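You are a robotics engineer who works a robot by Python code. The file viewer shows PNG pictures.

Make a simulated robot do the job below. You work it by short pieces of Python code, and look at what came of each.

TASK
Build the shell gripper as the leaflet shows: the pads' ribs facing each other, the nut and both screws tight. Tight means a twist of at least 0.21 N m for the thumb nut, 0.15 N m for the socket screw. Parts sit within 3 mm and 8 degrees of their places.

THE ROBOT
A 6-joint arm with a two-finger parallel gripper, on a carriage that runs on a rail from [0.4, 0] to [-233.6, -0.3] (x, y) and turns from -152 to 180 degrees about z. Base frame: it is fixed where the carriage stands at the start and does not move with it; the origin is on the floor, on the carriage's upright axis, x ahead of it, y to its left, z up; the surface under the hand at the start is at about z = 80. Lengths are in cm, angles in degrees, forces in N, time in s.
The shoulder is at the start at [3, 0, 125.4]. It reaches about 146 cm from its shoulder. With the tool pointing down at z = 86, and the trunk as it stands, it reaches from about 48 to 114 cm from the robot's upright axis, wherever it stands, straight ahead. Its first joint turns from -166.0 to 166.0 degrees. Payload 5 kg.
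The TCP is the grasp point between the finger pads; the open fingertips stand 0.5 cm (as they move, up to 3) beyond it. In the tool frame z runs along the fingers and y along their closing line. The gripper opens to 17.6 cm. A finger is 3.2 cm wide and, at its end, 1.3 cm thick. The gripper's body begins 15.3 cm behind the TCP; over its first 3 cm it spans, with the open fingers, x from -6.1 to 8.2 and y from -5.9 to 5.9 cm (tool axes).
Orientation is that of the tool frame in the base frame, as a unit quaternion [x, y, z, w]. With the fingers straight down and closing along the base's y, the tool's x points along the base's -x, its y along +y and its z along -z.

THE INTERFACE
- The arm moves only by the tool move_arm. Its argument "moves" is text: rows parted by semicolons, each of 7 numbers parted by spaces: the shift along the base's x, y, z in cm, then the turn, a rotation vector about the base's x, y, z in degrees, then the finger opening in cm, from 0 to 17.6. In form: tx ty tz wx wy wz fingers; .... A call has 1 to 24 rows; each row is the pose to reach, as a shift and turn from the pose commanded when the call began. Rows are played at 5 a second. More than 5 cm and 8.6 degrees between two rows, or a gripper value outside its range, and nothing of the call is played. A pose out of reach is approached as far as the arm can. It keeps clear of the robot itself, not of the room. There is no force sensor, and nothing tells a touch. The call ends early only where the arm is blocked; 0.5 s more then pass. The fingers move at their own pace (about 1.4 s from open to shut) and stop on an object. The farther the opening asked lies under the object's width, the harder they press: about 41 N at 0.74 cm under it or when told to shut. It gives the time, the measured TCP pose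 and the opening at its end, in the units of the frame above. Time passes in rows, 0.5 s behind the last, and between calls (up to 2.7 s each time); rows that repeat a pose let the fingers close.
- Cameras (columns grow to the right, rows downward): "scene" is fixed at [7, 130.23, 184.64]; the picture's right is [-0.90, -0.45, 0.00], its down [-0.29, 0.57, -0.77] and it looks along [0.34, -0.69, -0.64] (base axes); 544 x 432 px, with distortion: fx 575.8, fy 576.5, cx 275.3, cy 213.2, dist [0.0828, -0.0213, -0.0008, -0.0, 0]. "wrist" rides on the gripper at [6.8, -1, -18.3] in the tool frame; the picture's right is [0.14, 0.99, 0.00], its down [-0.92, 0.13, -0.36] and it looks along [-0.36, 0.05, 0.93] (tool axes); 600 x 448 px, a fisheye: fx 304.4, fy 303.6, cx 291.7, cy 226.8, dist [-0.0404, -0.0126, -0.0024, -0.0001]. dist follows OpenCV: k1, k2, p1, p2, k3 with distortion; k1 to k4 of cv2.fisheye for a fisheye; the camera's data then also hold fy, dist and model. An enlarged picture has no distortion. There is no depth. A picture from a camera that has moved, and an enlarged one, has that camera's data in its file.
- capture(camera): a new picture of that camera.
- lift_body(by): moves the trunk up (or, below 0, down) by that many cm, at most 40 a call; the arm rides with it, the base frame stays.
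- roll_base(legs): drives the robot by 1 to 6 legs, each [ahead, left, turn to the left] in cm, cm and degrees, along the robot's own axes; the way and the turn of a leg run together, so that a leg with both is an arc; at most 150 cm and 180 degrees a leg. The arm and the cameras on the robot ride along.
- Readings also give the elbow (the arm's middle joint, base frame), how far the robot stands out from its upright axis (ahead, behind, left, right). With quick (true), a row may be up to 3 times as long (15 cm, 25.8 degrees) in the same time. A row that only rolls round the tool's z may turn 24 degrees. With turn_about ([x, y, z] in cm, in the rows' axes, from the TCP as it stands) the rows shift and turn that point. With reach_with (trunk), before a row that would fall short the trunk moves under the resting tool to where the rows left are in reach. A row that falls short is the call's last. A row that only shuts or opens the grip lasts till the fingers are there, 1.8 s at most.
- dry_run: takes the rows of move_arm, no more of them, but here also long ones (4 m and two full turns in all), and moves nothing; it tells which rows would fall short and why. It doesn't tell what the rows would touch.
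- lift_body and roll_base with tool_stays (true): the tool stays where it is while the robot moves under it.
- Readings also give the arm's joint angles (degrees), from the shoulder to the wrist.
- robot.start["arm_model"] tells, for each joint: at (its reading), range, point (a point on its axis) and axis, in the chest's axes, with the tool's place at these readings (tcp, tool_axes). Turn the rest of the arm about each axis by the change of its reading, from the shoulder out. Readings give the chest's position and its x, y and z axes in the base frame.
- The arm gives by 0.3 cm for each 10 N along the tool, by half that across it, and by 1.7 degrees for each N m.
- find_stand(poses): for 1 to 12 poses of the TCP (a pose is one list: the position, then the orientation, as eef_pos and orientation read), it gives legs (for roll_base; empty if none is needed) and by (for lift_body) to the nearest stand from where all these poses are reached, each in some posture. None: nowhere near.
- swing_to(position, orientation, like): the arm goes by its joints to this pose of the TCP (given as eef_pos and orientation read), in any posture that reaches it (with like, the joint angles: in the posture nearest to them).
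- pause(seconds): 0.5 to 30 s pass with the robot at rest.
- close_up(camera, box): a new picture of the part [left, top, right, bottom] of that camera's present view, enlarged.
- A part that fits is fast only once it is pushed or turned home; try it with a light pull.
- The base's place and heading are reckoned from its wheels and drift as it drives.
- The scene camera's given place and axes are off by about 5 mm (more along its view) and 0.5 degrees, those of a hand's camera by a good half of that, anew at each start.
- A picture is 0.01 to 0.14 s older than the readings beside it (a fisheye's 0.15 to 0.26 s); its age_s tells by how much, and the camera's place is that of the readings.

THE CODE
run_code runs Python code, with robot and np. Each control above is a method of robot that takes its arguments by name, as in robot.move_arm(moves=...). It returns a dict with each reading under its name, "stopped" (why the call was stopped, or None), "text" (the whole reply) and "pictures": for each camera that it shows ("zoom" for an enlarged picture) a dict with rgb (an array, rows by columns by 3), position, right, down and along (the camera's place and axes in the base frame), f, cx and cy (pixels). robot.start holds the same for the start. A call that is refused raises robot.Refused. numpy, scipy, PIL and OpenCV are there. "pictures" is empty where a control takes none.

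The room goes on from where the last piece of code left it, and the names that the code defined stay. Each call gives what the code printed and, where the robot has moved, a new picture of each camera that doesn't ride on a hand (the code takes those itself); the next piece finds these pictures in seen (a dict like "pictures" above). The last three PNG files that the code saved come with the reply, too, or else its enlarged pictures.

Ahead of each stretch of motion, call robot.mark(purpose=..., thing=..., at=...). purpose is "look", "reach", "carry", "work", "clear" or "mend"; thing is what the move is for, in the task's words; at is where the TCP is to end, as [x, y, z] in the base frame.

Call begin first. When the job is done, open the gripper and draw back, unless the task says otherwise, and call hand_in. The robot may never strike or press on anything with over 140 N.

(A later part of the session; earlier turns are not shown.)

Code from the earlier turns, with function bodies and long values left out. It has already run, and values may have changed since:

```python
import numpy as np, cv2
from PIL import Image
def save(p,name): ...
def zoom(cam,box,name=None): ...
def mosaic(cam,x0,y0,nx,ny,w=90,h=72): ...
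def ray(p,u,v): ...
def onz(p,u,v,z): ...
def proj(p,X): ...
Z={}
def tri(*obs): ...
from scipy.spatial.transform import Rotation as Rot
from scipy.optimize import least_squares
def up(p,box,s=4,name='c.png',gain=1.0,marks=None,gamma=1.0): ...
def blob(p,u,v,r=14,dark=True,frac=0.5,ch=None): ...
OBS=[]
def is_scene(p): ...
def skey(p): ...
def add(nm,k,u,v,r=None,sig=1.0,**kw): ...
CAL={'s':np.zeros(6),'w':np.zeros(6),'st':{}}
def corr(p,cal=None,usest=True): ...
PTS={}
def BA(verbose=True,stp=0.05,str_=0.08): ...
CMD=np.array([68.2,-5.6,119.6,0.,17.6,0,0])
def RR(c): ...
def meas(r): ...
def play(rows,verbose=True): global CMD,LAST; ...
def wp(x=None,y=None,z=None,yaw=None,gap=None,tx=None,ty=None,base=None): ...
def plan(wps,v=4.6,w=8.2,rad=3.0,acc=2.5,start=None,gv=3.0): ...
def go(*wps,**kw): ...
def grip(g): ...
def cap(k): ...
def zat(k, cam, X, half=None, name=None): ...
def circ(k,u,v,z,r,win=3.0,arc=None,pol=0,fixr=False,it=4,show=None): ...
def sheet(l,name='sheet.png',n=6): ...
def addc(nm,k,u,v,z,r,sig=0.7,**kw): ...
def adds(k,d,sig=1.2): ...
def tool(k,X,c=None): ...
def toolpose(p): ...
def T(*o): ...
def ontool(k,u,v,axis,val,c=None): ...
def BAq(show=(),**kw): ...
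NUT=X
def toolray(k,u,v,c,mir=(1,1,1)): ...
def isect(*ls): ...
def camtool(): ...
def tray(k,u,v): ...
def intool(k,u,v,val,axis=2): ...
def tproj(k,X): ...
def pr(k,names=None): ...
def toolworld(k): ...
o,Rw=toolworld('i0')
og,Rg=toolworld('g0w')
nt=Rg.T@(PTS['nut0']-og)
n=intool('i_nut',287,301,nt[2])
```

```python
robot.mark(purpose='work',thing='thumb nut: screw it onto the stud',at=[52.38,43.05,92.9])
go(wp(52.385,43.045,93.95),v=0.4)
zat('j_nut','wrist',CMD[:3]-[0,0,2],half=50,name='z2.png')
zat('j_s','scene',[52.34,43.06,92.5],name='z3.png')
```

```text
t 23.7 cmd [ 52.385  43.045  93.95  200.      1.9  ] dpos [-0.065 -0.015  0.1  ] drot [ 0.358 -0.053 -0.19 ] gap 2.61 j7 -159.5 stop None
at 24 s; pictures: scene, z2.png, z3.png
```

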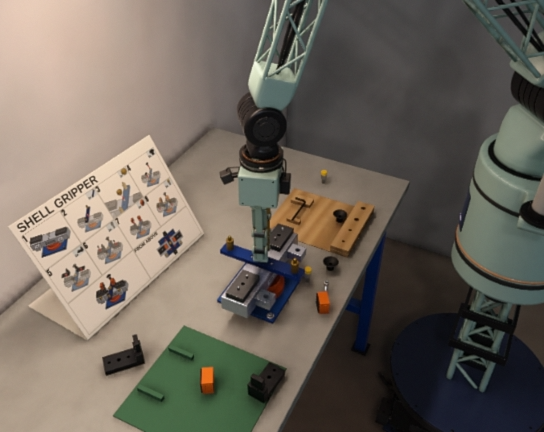

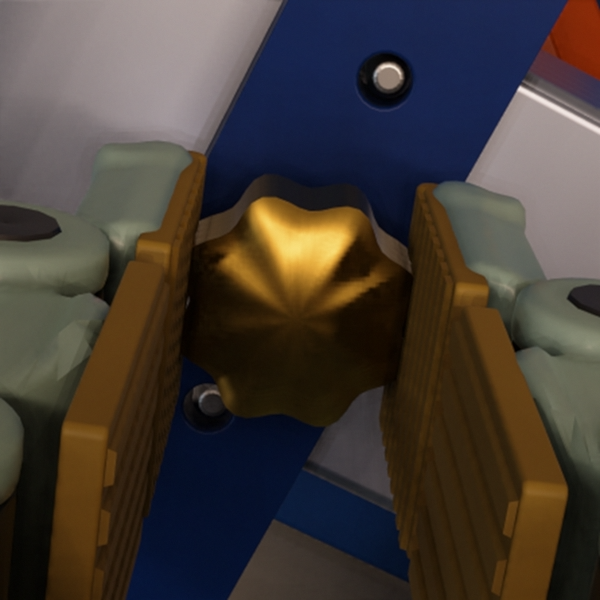

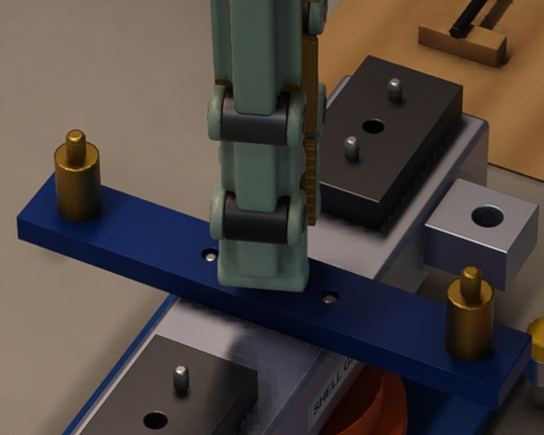

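```python
def turn_rows(yaw1,dz=0,w=23.5,dz0=0,gap=None,acc=2.0,xy=None):
    c=CMD.copy();rows=plan([wp(yaw=yaw1)],w=w,acc=acc);n=len(rows)
    for i,q in enumerate(rows):
        f=(q[3]-c[3])/(yaw1-c[3]);q[2]=c[2]+dz*f+dz0*min(1,(i+1)/2)
        if gap is not None: q[4]=gap
        if xy is not None: q[:2]=c[:2]+(np.array(xy)-c[:2])*min(1,(i+1)/3)
    return rows
try:
    play(turn_rows(-125,dz=-0.115,dz0=-0.2))
except robot.Refused as e: print('refused',e)
print(LAST['text'])
zat('k_nut','wrist',CMD[:3]-[0,0,2],half=50,name='z2.png')
zat('k_s','scene',[52.34,43.06,92.5],name='z3.png')
```

```text
t 28.0 cmd [  52.385   43.045   93.635 -125.       1.9  ] dpos [-0.135  0.045 -0.115] drot [-0.207  0.15  -0.23 ] gap 2.61 j7 166.5 stop None
time: 28.0
eef_pos: [52.25, 43.09, 93.52]
orientation: [0.888, 0.46, -0.002, 0.001]
finger_gap: 2.61
joint angles: [-41.1, 42.4, 0.0, 120.1, 0.0, 17.7, 166.5]
elbow: [38.81, 30.87, 170.55]
joints allow a turn about the tool's z of: [0.0, -340.0]
trunk travel left (down, up): [-22.1, 12.9]
robot x, y, heading: [0.24, -0.18, 0.0]
stands out: [59.5, 256.6, 51.3, 24.7]
chest position: [0.11, 0.04, 125.36]
chest axes: [[1.0, 0.0001, 0.0], [-0.0001, 1.0, 0.0002], [0.0, -0.0002, 1.0]]
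at 28 s; pictures: scene, z2.png, z3.png
```

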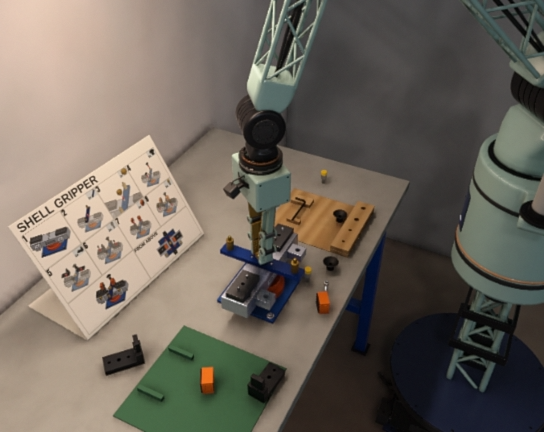

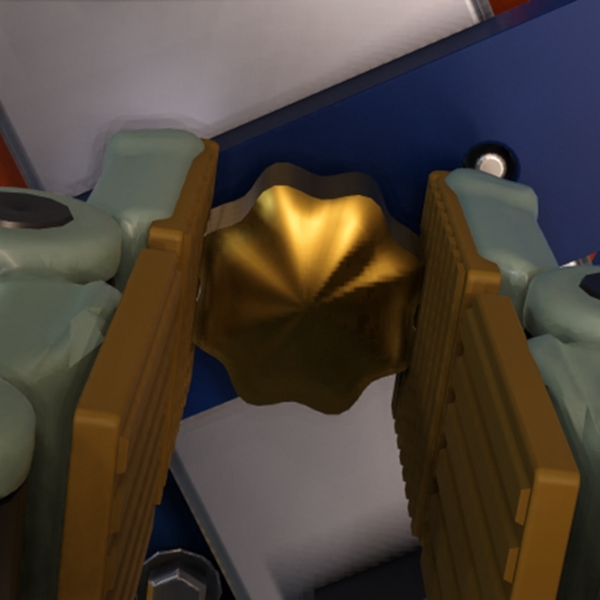

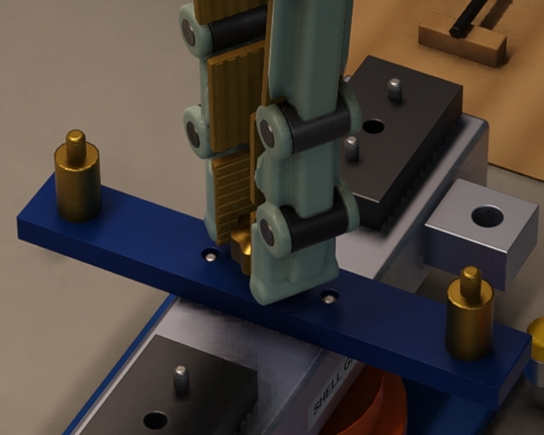

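```python
LM={'holeA':(.45,0),'holeB':(.45,0),'portA':(.655,0),'portB':(.655,0),'pAo':(.18,-1),'pAi':(.18,-1),'pBi':(.18,-1),'pBo':(.18,-1),'pinP':(.175,-1),'pinM':(.175,-1)}
def solve_station(k0,sp=.1,sr=.2):
    sk=skey(Z[k0]);obs=[o for o in OBS if skey(Z[o[1]])==sk and o[0] in PTS]
    def res(e):
        CAL['st'][sk]=e
        return np.r_[np.concatenate([(proj(corr(Z[o[1]]),PTS[o[0]])[0]-o[2:4])/o[4] for o in obs]),e/([sp]*3+[sr]*3)]
    s=least_squares(res,CAL['st'].get(sk,np.zeros(6)),loss='soft_l1',f_scale=1.5);r=res(s.x)
    print('station',s.x,{o[0]:round(float(np.hypot(*r[2*i:2*i+2])*o[4]),1) for i,o in enumerate(obs)})
    o,Rw=toolworld(k0);print('tool',o,'minus cmd',o-Z[k0]['cmd'][:3],(Rot.from_matrix(Rw)*RR(Z[k0]['cmd']).inv()).as_rotvec(degrees=True))
    return o,Rw
def look(tag,targets,half=55):
    cap(tag);ims=[]
    for i,X in enumerate(targets):
        k=f'{tag}_{i}';zat(k,'wrist',X,half=half);o=pr(k)
        ims.append(up(Z[k],[0,0,600,600],1,None,gamma=.7,marks=list(o.values())))
    sheet(ims,'look.png',n=2)
look('k',[[50.5,52,89],[50.5,34,89]])
save(Z['k'],'z1.png')
```

```text
k_0 1203 {'holeB': (410.5, 272.8), 'portB': (210.2, 459.9), 'cB2': (425.6, 547.7), 'pBi': (463.2, 387.7), 'pBo': (328.5, 143.5), 'qB1': (191.5, 570.9), 'qB2': (92.8, 423.8)}
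k_1 1490 {'holeA': (391.9, 267.1), 'portA': (101.5, 288.4), 'cA1': (587.6, 385.1), 'cA2': (371.6, 472.1), 'cA3': (175.5, 141.2), 'cA4': (410.3, 33.9), 'pAi': (350.5, 207.7), 'pAo': (445.7, 381.7), 'qA1': (69.3, 378.6), 'nut0': (298.2, 341.8)}
at 28 s; pictures: look.png, z1.png
```

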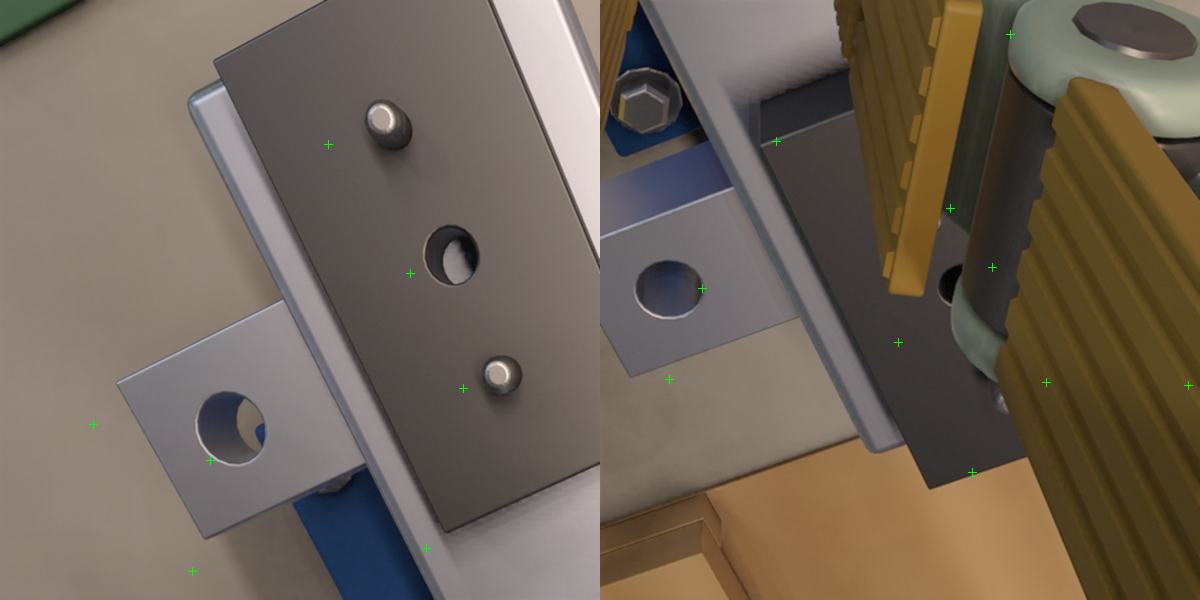

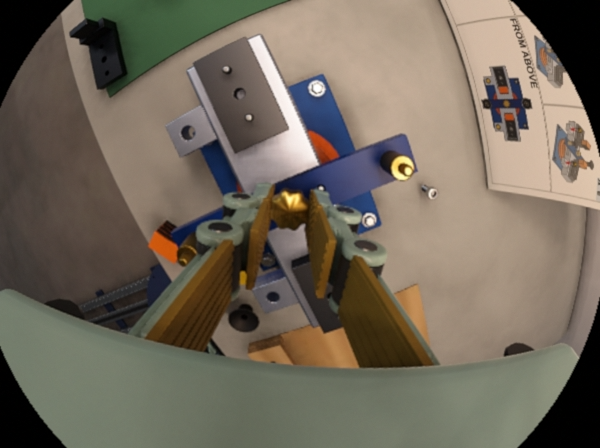

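```python
def settle():
    global LAST
    LAST=robot.pause(seconds=0.5);dp,e=meas(LAST);print('settled t',LAST['time'],'dpos',dp,'drot',e,'gap',LAST['finger_gap'],'j',LAST['joint angles'])
settle()
look('k',[[50.5,52,89],[50.5,34,89]])
zat('k_nut','wrist',CMD[:3]-[0,0,2],half=50,name='z2.png')
```

```text
settled t 28.5 dpos [-0.135  0.045 -0.115] drot [-0.207  0.15  -0.23 ] gap 2.61 j [-41.1, 42.4, 0.0, 120.1, -0.1, 17.7, 166.5]
k_0 1203 {'holeB': (410.2, 272.3), 'portB': (209.8, 459.4), 'cB2': (425.2, 547.3), 'pBi': (462.9, 387.3), 'pBo': (328.1, 142.9), 'qB1': (191.0, 570.3), 'qB2': (92.3, 423.2)}
k_1 1490 {'holeA': (391.3, 266.9), 'portA': (101.0, 287.9), 'cA1': (586.9, 384.9), 'cA2': (370.9, 471.8), 'cA3': (175.0, 140.9), 'cA4': (409.8, 33.8), 'pAi': (349.9, 207.5), 'pAo': (445.1, 381.4), 'qA1': (68.7, 378.0), 'nut0': (297.7, 341.2)}
at 28 s; pictures: scene, look.png, z2.png
```

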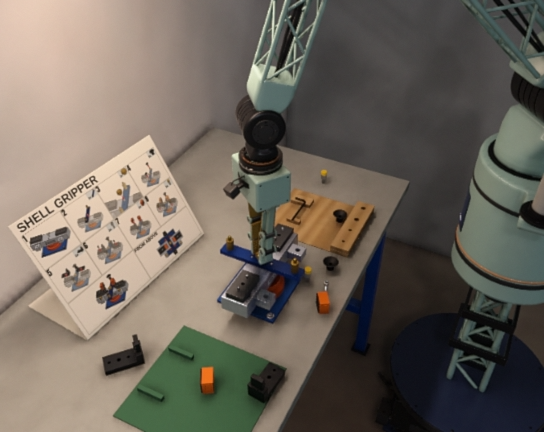

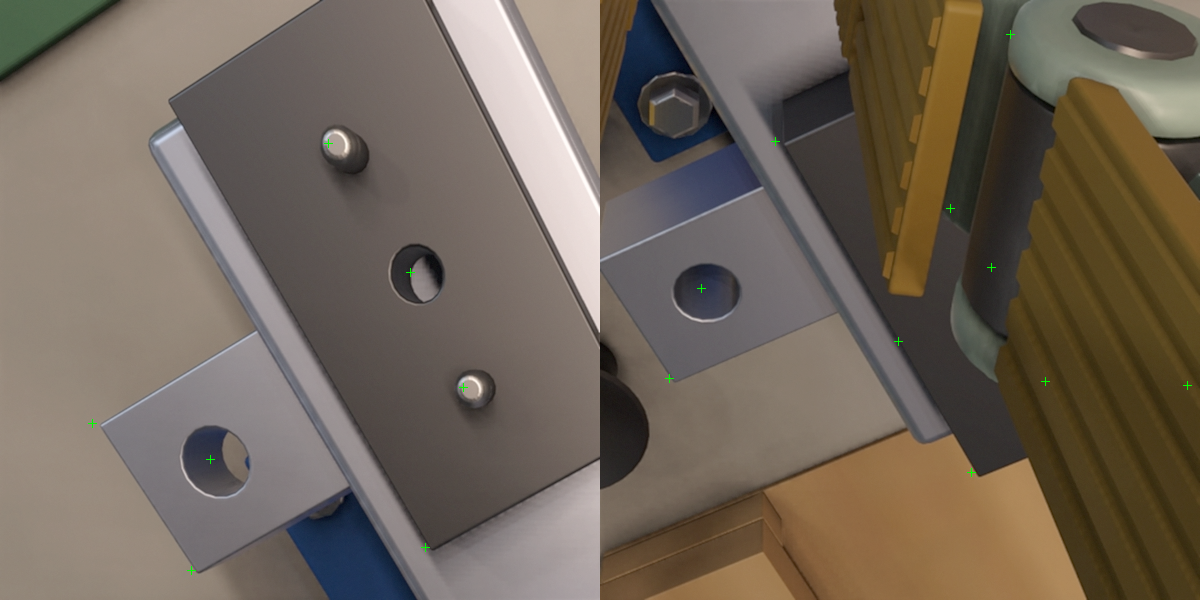

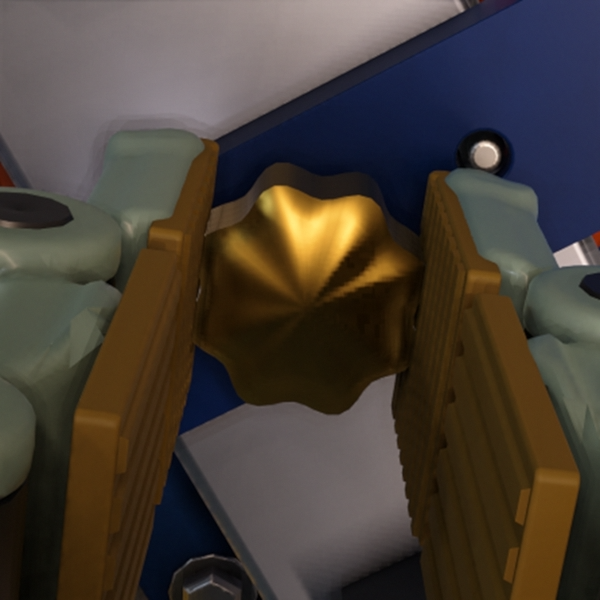

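```python
SH=[]
addc('holeB','k_0',416,274,89.82,.45);addc('portB','k_0',215,461,87.72,.65);addc('portA','k_1',106,292,87.72,.65)
addc('pBo','k_0',338,144,90.7,.18,pol=-1,win=2.5);addc('pBi','k_0',471,388,90.7,.18,pol=-1,win=2.5);addc('pinP','k_nut',486,156,89.2,.18,pol=-1,win=2.5)
adds('k_0',dict(cB2=(432,549),qB1=(198,573),qB2=(101,426)),1.5);adds('k_1',dict(cA2=(379,476),cA3=(184,144),qA1=(75,382)),1.5)
BAq(['stud','pinP','pinM','holeA','holeB','nut0','boardc'],stp=.08,str_=.12)
for k,kk,uv in [('i0','i_nut',(287,301)),('k','k_nut',(305,306))]:
    o,Rw=toolworld(k);n=intool(kk,*uv,1.8);print(k,'tool',o,'nut in tool',n,o+Rw@n)
up(Z['k_nut'],[170,140,450,420],3,'z1.png',gamma=.6,marks=[(305,306)]);
zat('k_s','scene',[52.34,43.06,91.5]);up(Z['k_s'],[180,150,360,300],5,'z2.png',gamma=.6,marks=proj(corr(Z['k_s']),[[52.35,43.12,z] for z in (89.33,90,91,92)]));
```

```text
holeB k_0 [417.189 273.709] [52.44  52.291  0.453]
portB k_0 [215.985 460.888] [46.924 51.585  0.656]
portA k_1 [106.265 291.412] [46.927 34.499  0.642]
pBo k_0 [336.882 142.207] [52.449 54.319  0.175]
pBi k_0 [470.701 387.063] [52.449 50.3    0.179]
pinP k_nut [486.013 153.869] [55.081 43.052  0.184]
scene [ 0.342  0.283  0.295  0.454  0.427 -0.313] wrist [ 0.095  0.16  -0.204 -0.023 -0.019  0.168]
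  d0 [ 0.004  0.08  -0.028  0.01   0.056 -0.153] cam in cmd tool [  6.635  -0.915 -18.5  ] [0.041 0.079 0.165]
  g0w [-0.02  -0.042  0.202  0.     0.03   0.065] cam in cmd tool [  6.644  -0.989 -18.57 ] [-0.153 -0.013  0.003]
  k_nut [-0.069  0.018 -0.041  0.08   0.003  0.002] cam in cmd tool [  6.848  -0.844 -18.342] [-0.034 -0.289  0.403]
  i0 [ 0.008 -0.068  0.037 -0.04   0.04   0.035] cam in cmd tool [  6.764  -0.732 -18.525] [ 0.262 -0.042  0.357]
  a0 [-0.005  0.036 -0.093 -0.009 -0.026  0.076] cam in cmd tool [  6.878  -0.866 -18.486] [ 0.074 -0.222 -0.013]
  w1 [-0.038 -0.027 -0.037 -0.01  -0.136 -0.011] cam in cmd tool [  6.767  -0.842 -18.401] [-0.024 -0.155  0.175]
  b0 [ 0.069  0.019  0.035 -0.048  0.029 -0.058] cam in cmd tool [  6.662  -0.99  -18.362] [-0.309 -0.088  0.157]
stud [52.376 43.107 90.754]
pinP [54.987 43.138 89.224]
pinM [49.776 43.125 89.226]
holeA [52.39  33.903 89.838]
holeB [52.375 52.351 89.839]
nut0 [48.225 27.394 81.673]
boardc [62.334 23.608 79.882]
  big cB2 i_B [-3.068  0.073]
i0 tool [52.357 43.111 94.821] nut in tool [-0.032 -0.018  1.8  ] [52.317 43.126 93.021]
k tool [52.354 43.111 93.506] nut in tool [-0.01  -0.027  1.8  ] [52.32  43.112 91.707]
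at 28 s; pictures: z1.png, z2.png
```

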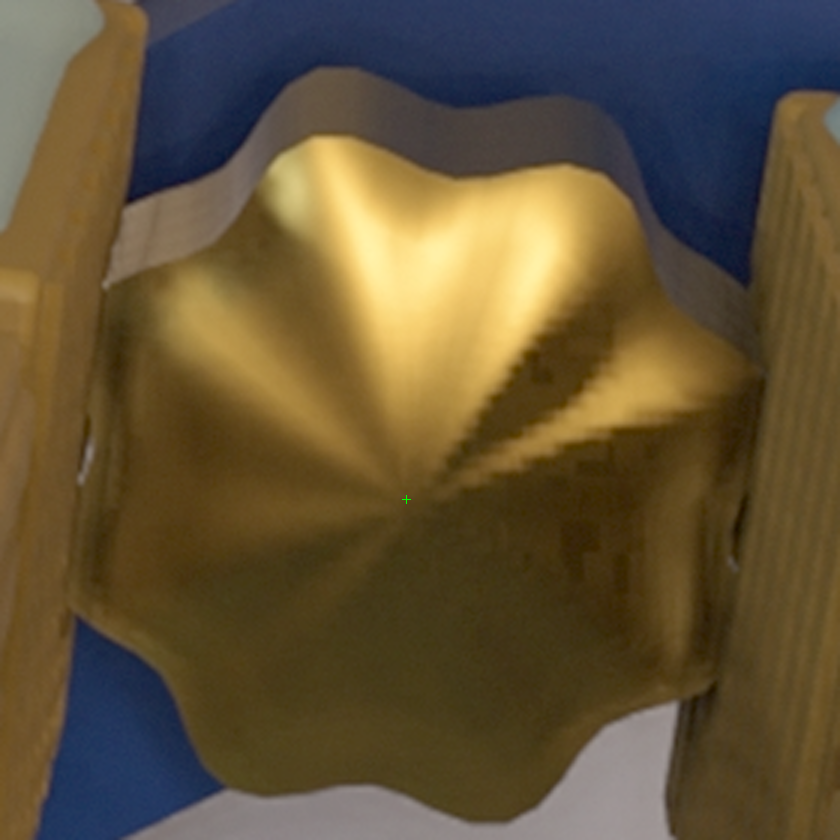

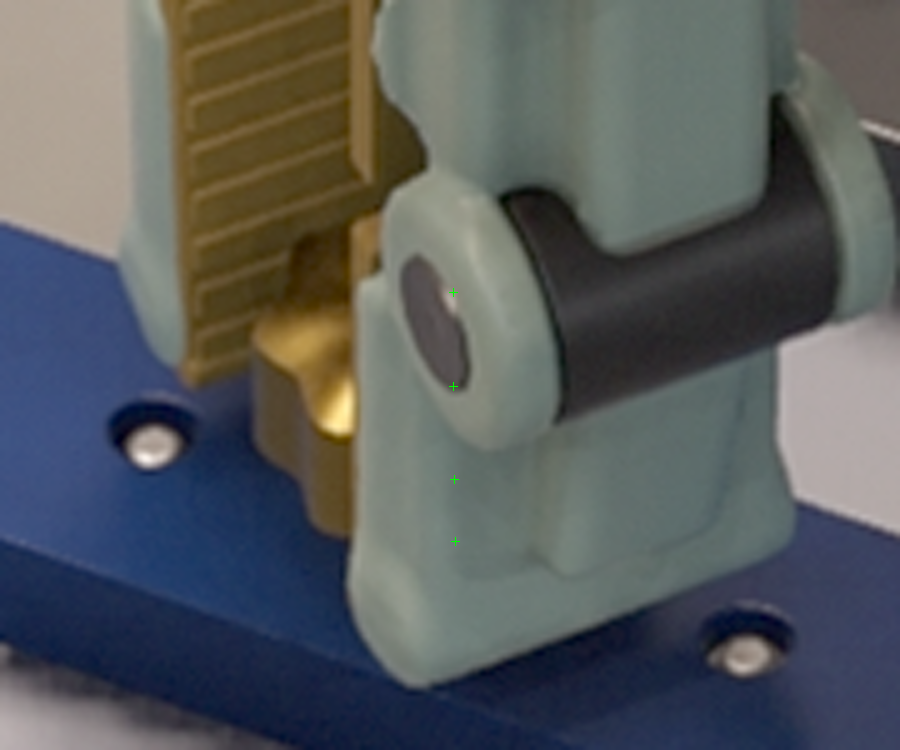

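```python
grip(3.8)
play(turn_rows(190,dz0=-0.1,xy=(52.39,43.08)))
grip(1.9)
settle();zat('l_nut','wrist',CMD[:3]-[0,0,2],half=50,name='z1.png');zat('l_s','scene',[52.34,43.06,91.5])
play(turn_rows(10,dz=-0.15))
settle();zat('m_nut','wrist',CMD[:3]-[0,0,2],half=50,name='z2.png');zat('m_s','scene',[52.34,43.06,91.5])
Image.fromarray(np.hstack([up(Z[k],[180,150,360,330],4,None,gamma=.6) for k in ['l_s','m_s']])).save('z3.png')
```

```text
t 29.1 cmd [  52.385   43.045   93.635 -125.       3.8  ] dpos [ 0.085  0.135 -0.025] drot [-0.106  0.203 -0.076] gap 3.79 j7 165.9 stop None
t 33.4 cmd [ 52.39   43.08   93.535 190.      3.8  ] dpos [ 0.13   0.09  -0.035] drot [ 0.124 -0.104  0.327] gap 3.79 j7 -149.5 stop None
t 33.9 cmd [ 52.39   43.08   93.535 190.      1.9  ] dpos [ 0.14   0.11  -0.045] drot [ 0.114  0.01  -0.13 ] gap 2.7 j7 -149.0 stop None
settled t 34.4 dpos [ 0.14   0.11  -0.045] drot [ 0.114  0.01  -0.13 ] gap 2.64 j [-41.1, 42.4, 0.0, 120.2, 0.2, 17.4, -149.0]
t 37.1 cmd [52.39  43.08  93.385 10.     1.9  ] dpos [-0.12   0.04   0.145] drot [-0.134  0.218 -0.244] gap 2.64 j7 30.9 stop None
settled t 37.6 dpos [-0.12   0.04   0.145] drot [-0.134  0.218 -0.244] gap 2.64 j [-41.1, 42.5, 0.0, 120.1, 0.3, 17.6, 31.0]
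at 38 s; pictures: scene, z1.png, z2.png, z3.png
```

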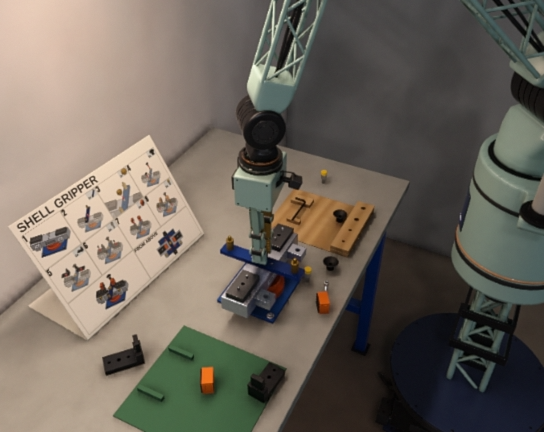

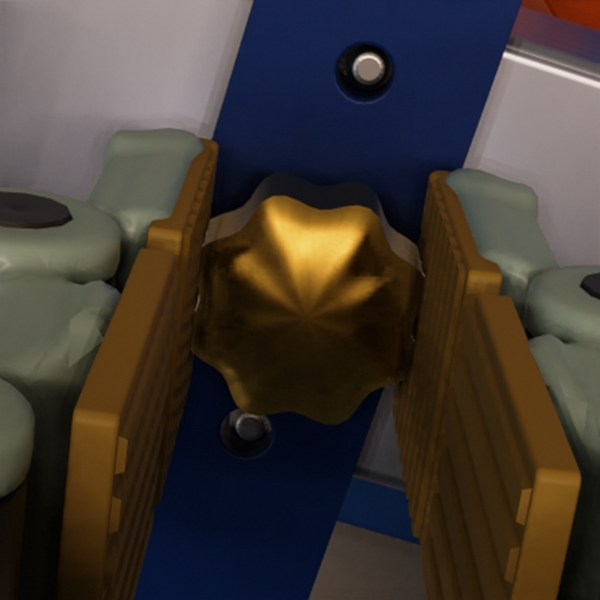

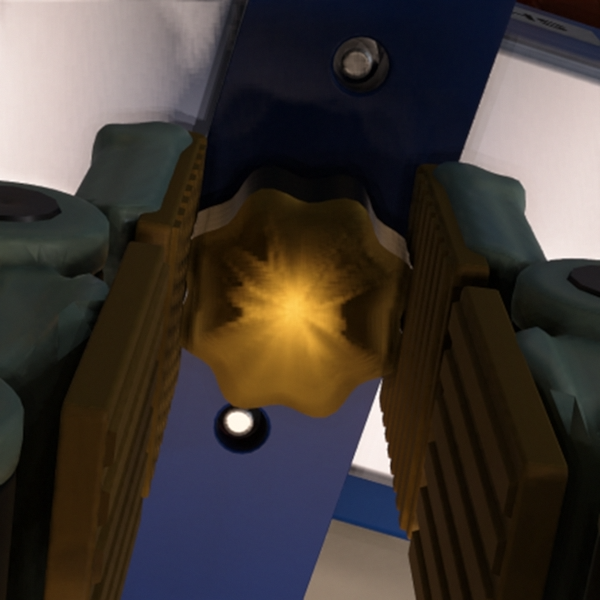

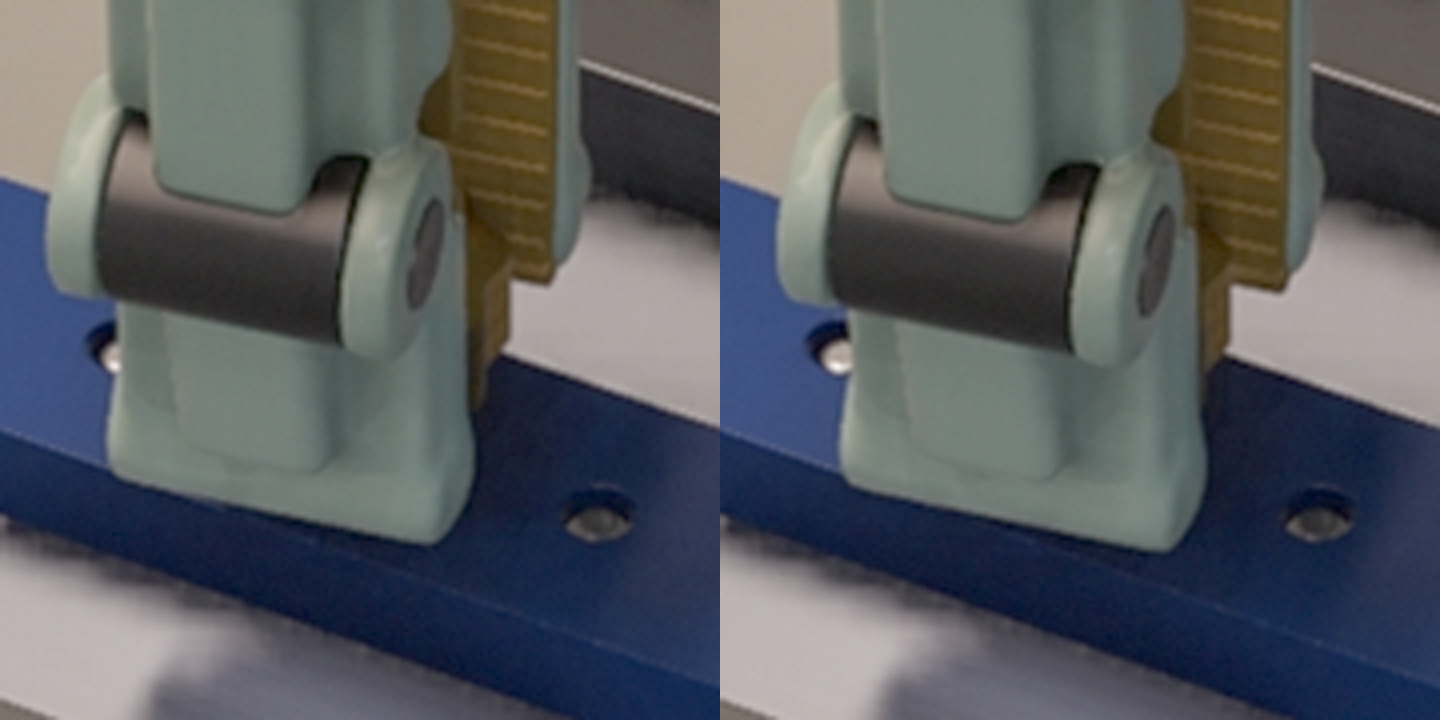

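```python
play(turn_rows(-125,dz=-0.0))
zat('n_s','scene',[52.34,43.06,91.5])
grip(3.8)
play(turn_rows(190,xy=(52.33,43.04)))
settle();zat('o_nut','wrist',CMD[:3]-[0,0,2],half=50,name='z1.png')
Image.fromarray(np.hstack([up(Z[k],[190,190,300,300],7,None,gamma=.6) for k in ['k_s','n_s']])).save('z3.png')
print(tproj('o_nut',[0,0,1.8]))
```

```text
t 39.8 cmd [  52.39    43.08    93.385 -125.       1.9  ] dpos [ 0.    -0.03   0.025] drot [-0.106  0.203 -0.384] gap 2.64 j7 166.1 stop None
t 40.6 cmd [  52.39    43.08    93.385 -125.       3.8  ] dpos [ 0.01  -0.01  -0.065] drot [ 0.203  0.106 -0.128] gap 3.81 j7 165.8 stop None
t 45.0 cmd [ 52.33   43.04   93.385 190.      3.8  ] dpos [ 0.05   0.11  -0.115] drot [0.208 0.248 0.212] gap 3.81 j7 -150.0 stop None
settled t 45.5 dpos [ 0.07   0.09  -0.115] drot [ 0.218  0.134 -0.016] gap 3.81 j [-41.0, 42.6, 0.0, 120.1, 0.8, 17.4, -149.9]
[[294.181 311.193]]
at 45 s; pictures: scene, z1.png, z3.png
```

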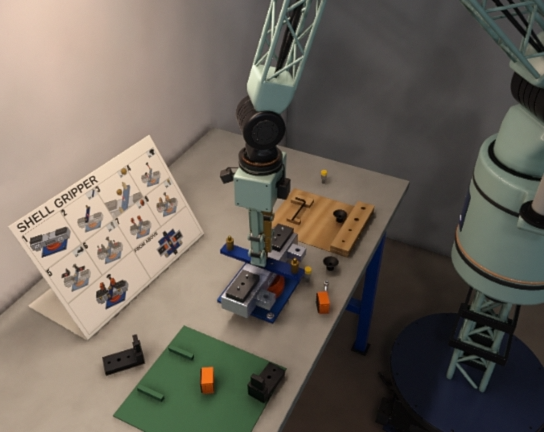

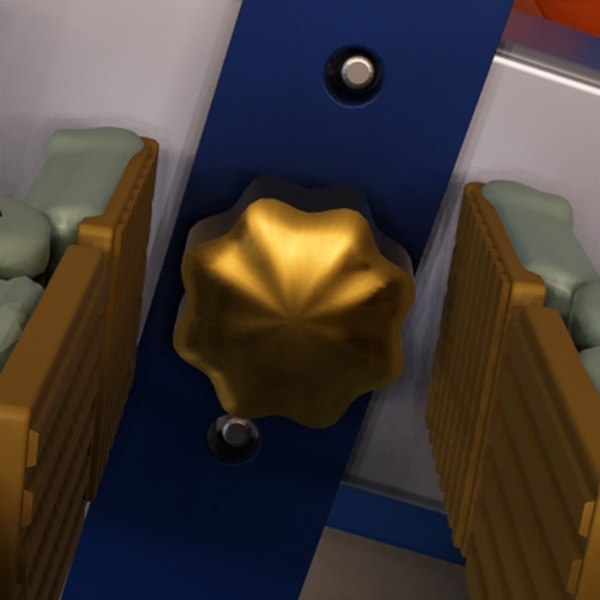

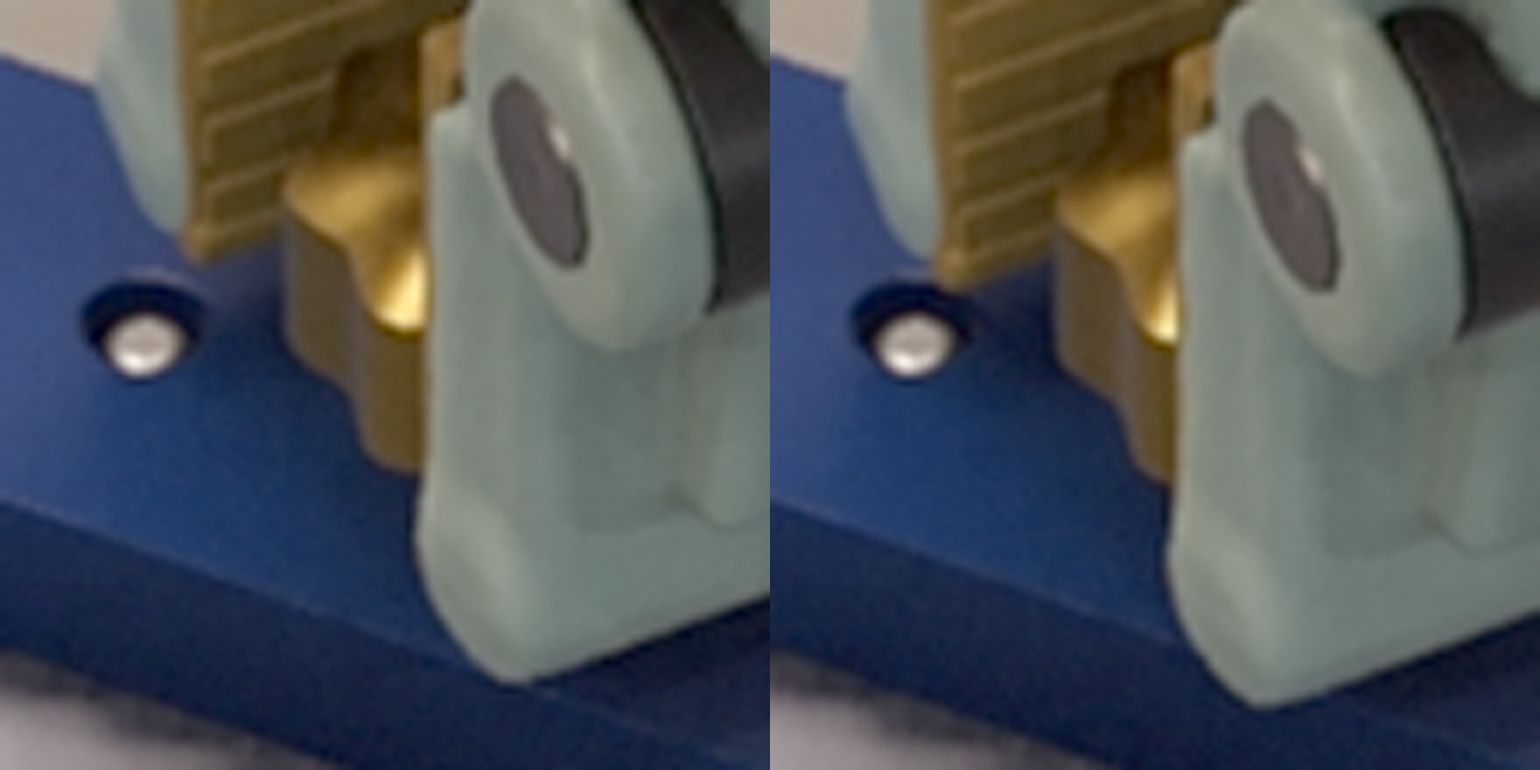

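```python
def stroke(yaw1,dz,gap):
    rows=turn_rows(yaw1,dz=dz,gap=gap);return play([wp(gap=gap)]+rows)
def back(yaw0,gap,xy=None,dz=0):
    rows=turn_rows(yaw0,gap=gap,xy=xy,dz=dz);return play([wp(gap=gap)]+rows)
CMDxy=(52.27,43.03)
rows=turn_rows(-125,dz=-0.09,gap=1.9,xy=CMDxy);play([wp(gap=1.9)]+rows)
zat('n1_s','scene',[52.34,43.06,91.5])
for i in (2,3):
    if abs(meas(LAST)[1][2])>0.8: break
    back(190,3.8);stroke(-125,-0.11,1.9)
    zat(f'n{i}_s','scene',[52.34,43.06,91.5])
Image.fromarray(np.hstack([up(Z[k],[215,200,275,300],6,None,gamma=.6) for k in ['k_s','n_s','n1_s','n2_s','n3_s'] if k in Z])).save('z3.png')
settle();zat('p_nut','wrist',CMD[:3]-[0,0,2],half=50,name='z1.png')
```

```text
t 50.8 cmd [  52.27    43.03    93.295 -125.       1.9  ] dpos [ 0.04   0.06  -0.055] drot [ 0.102  0.053 -0.076] gap 2.65 j7 165.7 stop None
t 56.0 cmd [ 52.27   43.03   93.295 190.      3.8  ] dpos [-0.06   0.07   0.075] drot [-0.228 -0.02  -0.13 ] gap 3.79 j7 -148.2 stop None
t 61.4 cmd [  52.27    43.03    93.185 -125.       1.9  ] dpos [ 0.09  -0.04  -0.055] drot [-0.15  -0.208 -0.076] gap 2.67 j7 166.8 stop None
t 66.7 cmd [ 52.27   43.03   93.185 190.      3.8  ] dpos [ 0.1   -0.02  -0.035] drot [-0.228 -0.02  -0.13 ] gap 3.79 j7 -147.9 stop None
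t 71.6 cmd [  52.27    43.03    93.075 -125.       1.9  ] dpos [ 0.     0.06  -0.095] drot [-0.203 -0.106  0.949] gap 2.67 j7 165.8 stop None
settled t 72.2 dpos [-0.01   0.06  -0.095] drot [-0.15  -0.207  0.795] gap 2.67 j [-41.2, 42.8, 0.0, 120.2, -0.7, 17.0, 166.2]
at 72 s; pictures: scene, z3.png, z1.png
```

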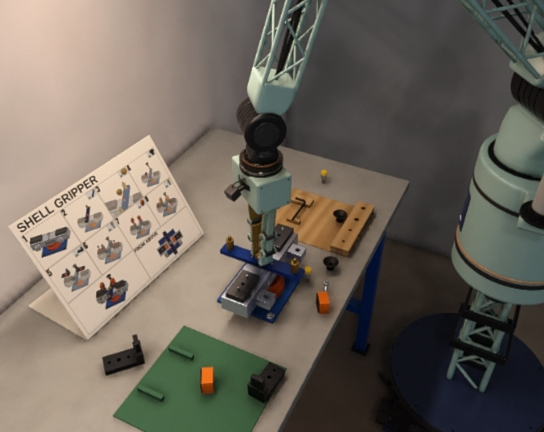

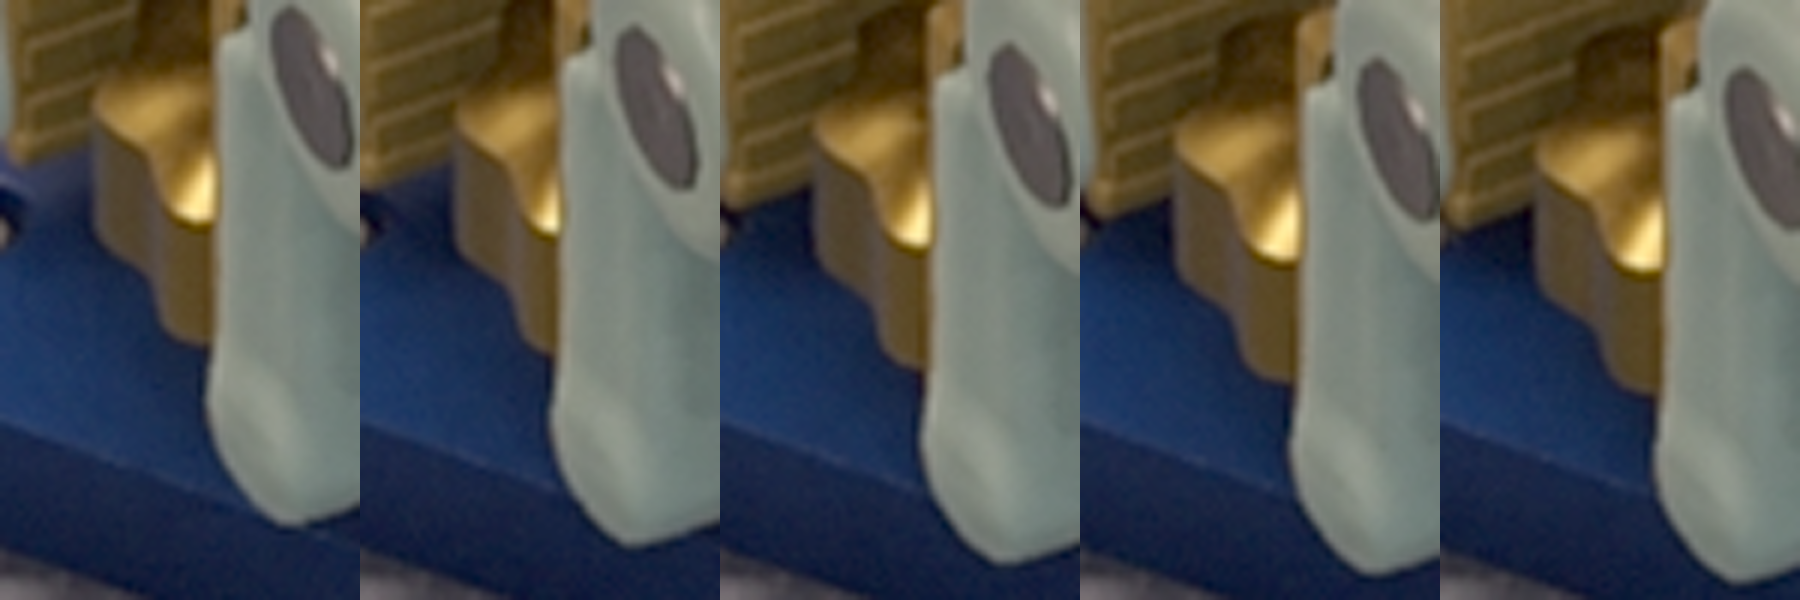

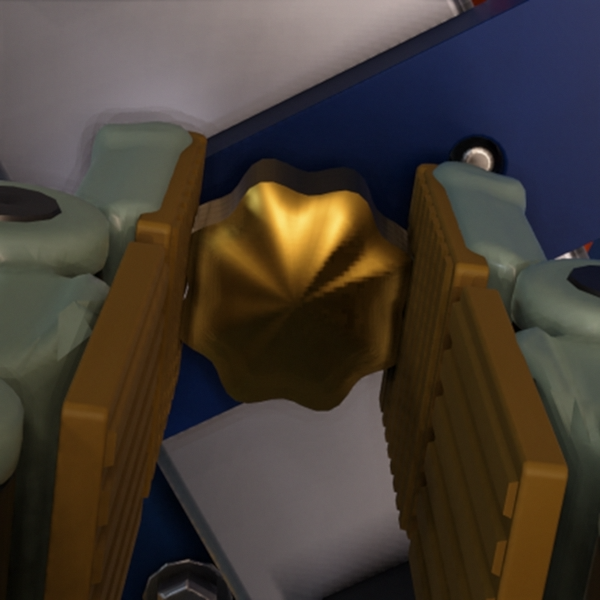

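```python
def auto(k,names=None,maxd=14):
    # refine round landmarks near their predicted places
    p=corr(Z[k])
    for n,(r,pol) in LM.items():
        if names and n not in names: continue
        u,v=proj(p,PTS[n])[0]
        if not(30<u<570 and 30<v<570): continue
        big=r>.3
        cc,x=circ(k,u,v,PTS[n][2],r,win=12 if big else 8,pol=pol,fixr=True,it=2)
        cc,x=circ(k,*cc,PTS[n][2],r,win=3,pol=pol,show=SH)
        if abs(x[2]-r)<.035 and np.hypot(cc[0]-u,cc[1]-v)<maxd:
            OBS[:]=[o for o in OBS if not(o[0]==n and o[1]==k)];OBS.append((n,k,cc[0],cc[1],.8 if big else 1.2))
        else: print('skip',n,k,x,cc-[u,v])
look('p',[[50.5,52,89],[50.5,34,89]])
SH=[];auto('p_0',['holeB','portB','pBo','pBi']);auto('p_1',['portA']);auto('p_nut',['pinP']);sheet(SH)
o,Rw=solve_station('p')
print('free-running reference');o1,R1=solve_station('k')
n=intool('p_nut',295,303,1.8);print(o+Rw@n)
```

```text
p_0 1208 {'holeB': (415.1, 269.8), 'portB': (204.4, 457.7), 'cB2': (425.3, 551.5), 'pBi': (468.0, 387.8), 'pBo': (334.4, 134.4), 'qB1': (183.3, 571.1), 'qB2': (84.9, 419.0)}
p_1 1476 {'holeA': (391.8, 268.0), 'portA': (97.1, 284.2), 'cA1': (585.7, 388.4), 'cA2': (367.2, 472.8), 'cA3': (177.2, 139.0), 'cA4': (415.5, 34.6), 'pAi': (352.5, 208.4), 'pAo': (444.4, 383.9), 'qA1': (63.2, 374.2), 'nut0': (289.8, 337.1)}
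station [-0.001 -0.079 -0.091  0.012 -0.068  0.163] {'holeB': 0.7, 'portB': 0.5, 'pBi': 0.6, 'pBo': 1.2, 'portA': 1.0, 'pinP': 1.8}
tool [52.349 43.116 92.996] minus cmd [ 0.079  0.086 -0.079] [-0.245 -0.089  0.833]
free-running reference
station [-0.073  0.012 -0.039  0.095 -0.006 -0.001] {'holeB': 0.8, 'portB': 0.3, 'portA': 1.0, 'pBo': 0.5, 'pBi': 0.4, 'pinP': 0.6, 'cB2': 0.5, 'qB1': 1.2, 'qB2': 2.0, 'cA2': 0.1, 'cA3': 0.7, 'qA1': 0.1}
tool [52.353 43.11  93.507] minus cmd [-0.032  0.065 -0.128] [-0.201  0.157 -0.243]
[52.323 43.062 91.196]
at 72 s; pictures: look.png, sheet.png
```

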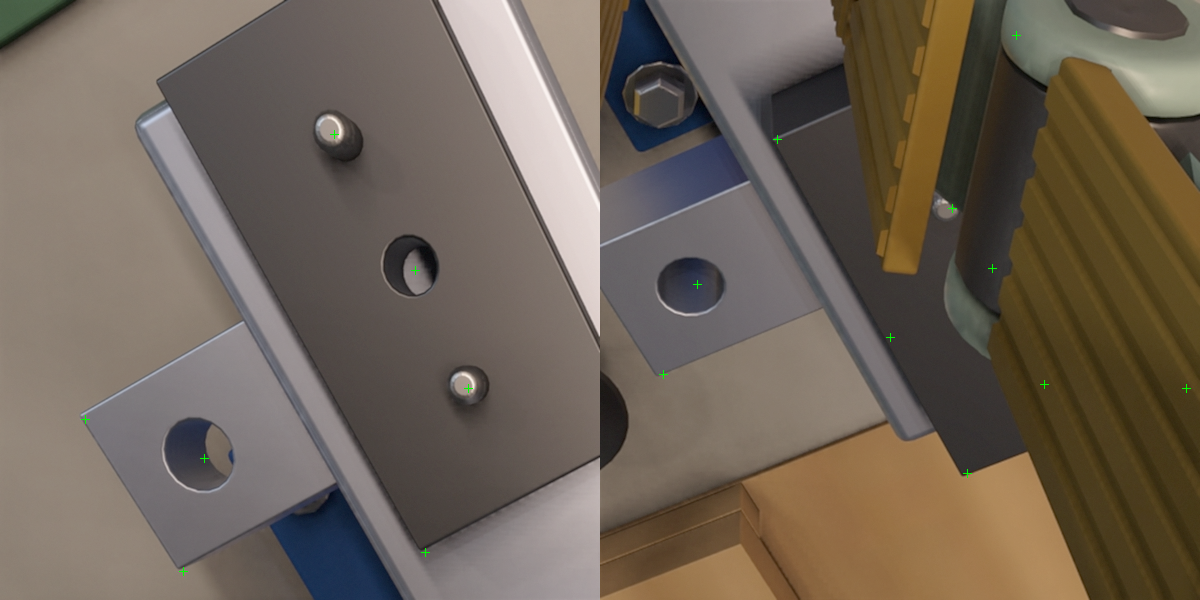

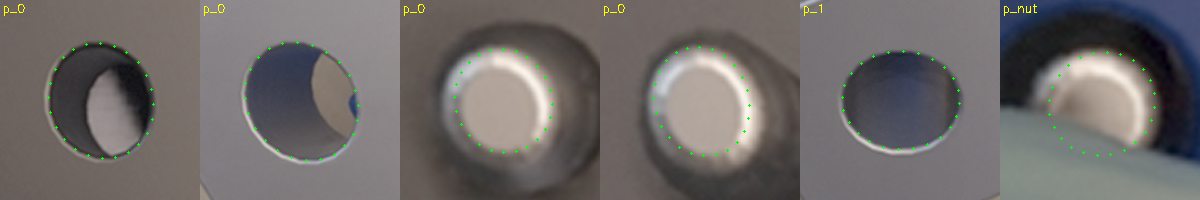

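```python
play([wp(yaw=-126.5),wp(yaw=-128)]);settle()
def reg(tag,targets,names,half=55,show=False):
    global SH
    look(tag,targets,half);SH=[]
    for i,nm in enumerate(names): auto(f'{tag}_{i}',nm)
    if show: sheet(SH)
    else:
        import os;os.remove('look.png')
    return solve_station(tag)
reg('q',[[50.5,52,89],[50.5,34,89]],[['holeB','portB','pBo','pBi'],['portA']])
zat('q_nut','wrist',CMD[:3]-[0,0,2],half=50,name='z1.png')
robot.mark(purpose='clear',thing='thumb nut',at=[52.27,43.03,97])
grip(5.2);settle()
reg('r',[[50.5,52,89],[50.5,34,89]],[['holeB','portB','pBo','pBi'],['portA']])
zat('r_nut','wrist',CMD[:3]-[0,0,2],half=50,name='z2.png');zat('r_s','scene',[52.34,43.06,91.5],name='z3.png');
```

```text
t 72.8 cmd [  52.27    43.03    93.075 -128.       1.9  ] dpos [-0.01   0.06  -0.095] drot [-0.206 -0.1    1.233] gap 2.67 j7 168.7 stop None
settled t 73.3 dpos [-0.01   0.06  -0.095] drot [-0.206 -0.1    0.72 ] gap 2.67 j [-41.2, 42.8, 0.0, 120.2, -0.7, 17.1, 169.1]
q_0 1213 {'holeB': (409.3, 265.1), 'portB': (210.6, 466.4), 'cB2': (434.7, 548.7), 'pBi': (467.9, 381.1), 'pBo': (320.0, 132.9), 'qB1': (195.8, 581.4), 'qB2': (89.7, 434.1)}
q_1 1472 {'holeA': (387.9, 263.2), 'portA': (93.7, 292.3), 'cA1': (590.7, 376.1), 'cA2': (374.1, 470.4), 'cA3': (164.9, 143.2), 'cA4': (399.5, 27.0), 'pAi': (344.4, 205.1), 'pAo': (446.7, 377.7), 'qA1': (64.6, 384.0), 'nut0': (293.1, 336.6)}
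station [ 0.081 -0.035  0.111  0.051 -0.057  0.237] {'holeB': 0.2, 'portB': 0.4, 'pBi': 1.1, 'pBo': 0.8, 'portA': 0.3}
tool [52.361 43.125 93.021] minus cmd [ 0.091  0.095 -0.054] [-0.205 -0.106  0.949]
t 74.0 cmd [  52.27    43.03    93.075 -128.       5.2  ] dpos [-0.01   0.06  -0.095] drot [-0.309 -0.151  0.208] gap 5.16 j7 169.6 stop None
settled t 74.5 dpos [-0.01   0.06  -0.095] drot [-0.309 -0.151  0.208] gap 5.2 j [-41.2, 42.8, 0.0, 120.2, -0.7, 17.1, 169.7]
r_0 1207 {'holeB': (407.4, 266.6), 'portB': (213.7, 469.0), 'cB2': (436.1, 548.5), 'pBi': (466.6, 381.3), 'pBo': (316.7, 136.0), 'qB1': (200.3, 583.5), 'qB2': (93.5, 438.1)}
r_1 1477 {'holeA': (392.4, 263.2), 'portA': (98.5, 295.0), 'cA1': (597.6, 375.1), 'cA2': (381.0, 471.4), 'cA3': (167.1, 144.5), 'cA4': (401.2, 25.9), 'pAi': (347.5, 205.1), 'pAo': (452.4, 377.7), 'qA1': (70.4, 387.2), 'nut0': (301.1, 338.4)}
station [0.052 0.05  0.049 0.05  0.021 0.101] {'holeB': 0.5, 'portB': 0.5, 'pBi': 0.8, 'pBo': 1.6, 'portA': 0.3}
tool [52.368 43.122 92.996] minus cmd [ 0.098  0.092 -0.079] [-0.2    0.023  0.257]
at 75 s; pictures: scene, z1.png, z2.png, z3.png
```

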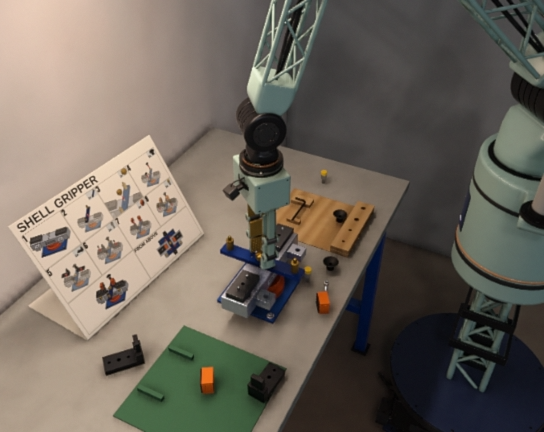

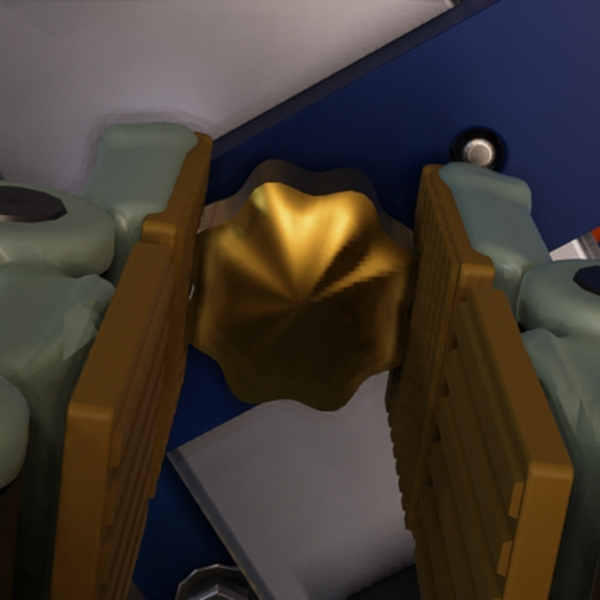

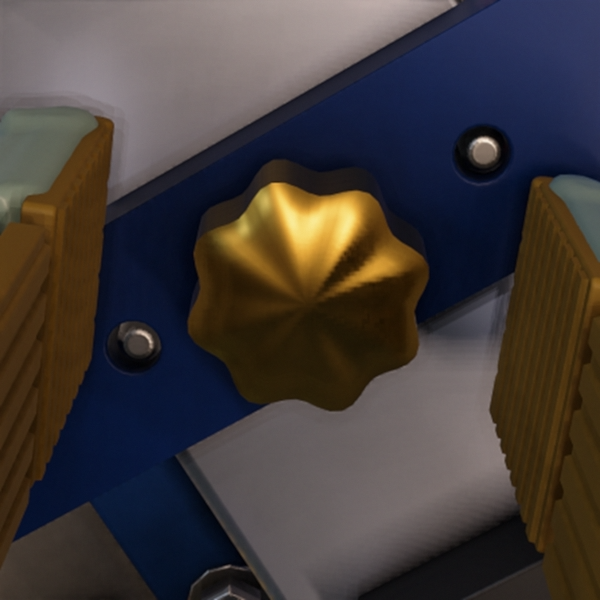

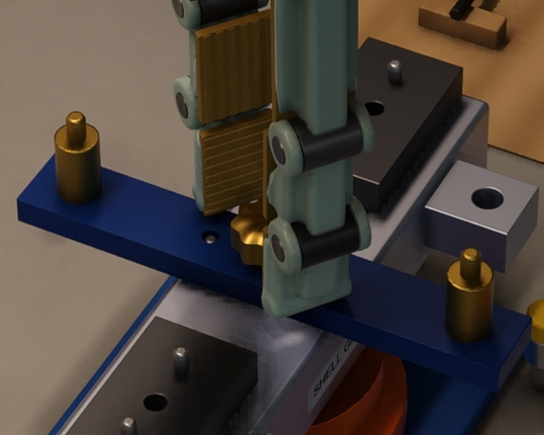

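```python
zat('s_cup2','scene',[39.9,29.3,81.5],half=30);zat('s_cup1','scene',[44.7,10.7,81.5],half=30)
for k in ['s_cup2','s_cup1']: print(Z[k]['f'],Z[k]['rgb'].shape)
Image.fromarray(np.hstack([up(Z[k],[0,0,544,435],1,None,gamma=.55) for k in ['s_cup2','s_cup1']])).save('z1.png')
Image.fromarray(np.hstack([up(Z[k],[0,0,600,600],1,None,gamma=.55) for k in ['g_cup','g_sc2']])).save('z2.png')
```

```text
5233.0 (435, 544, 3)
5229.4 (435, 544, 3)
at 75 s; pictures: z1.png, z2.png
```

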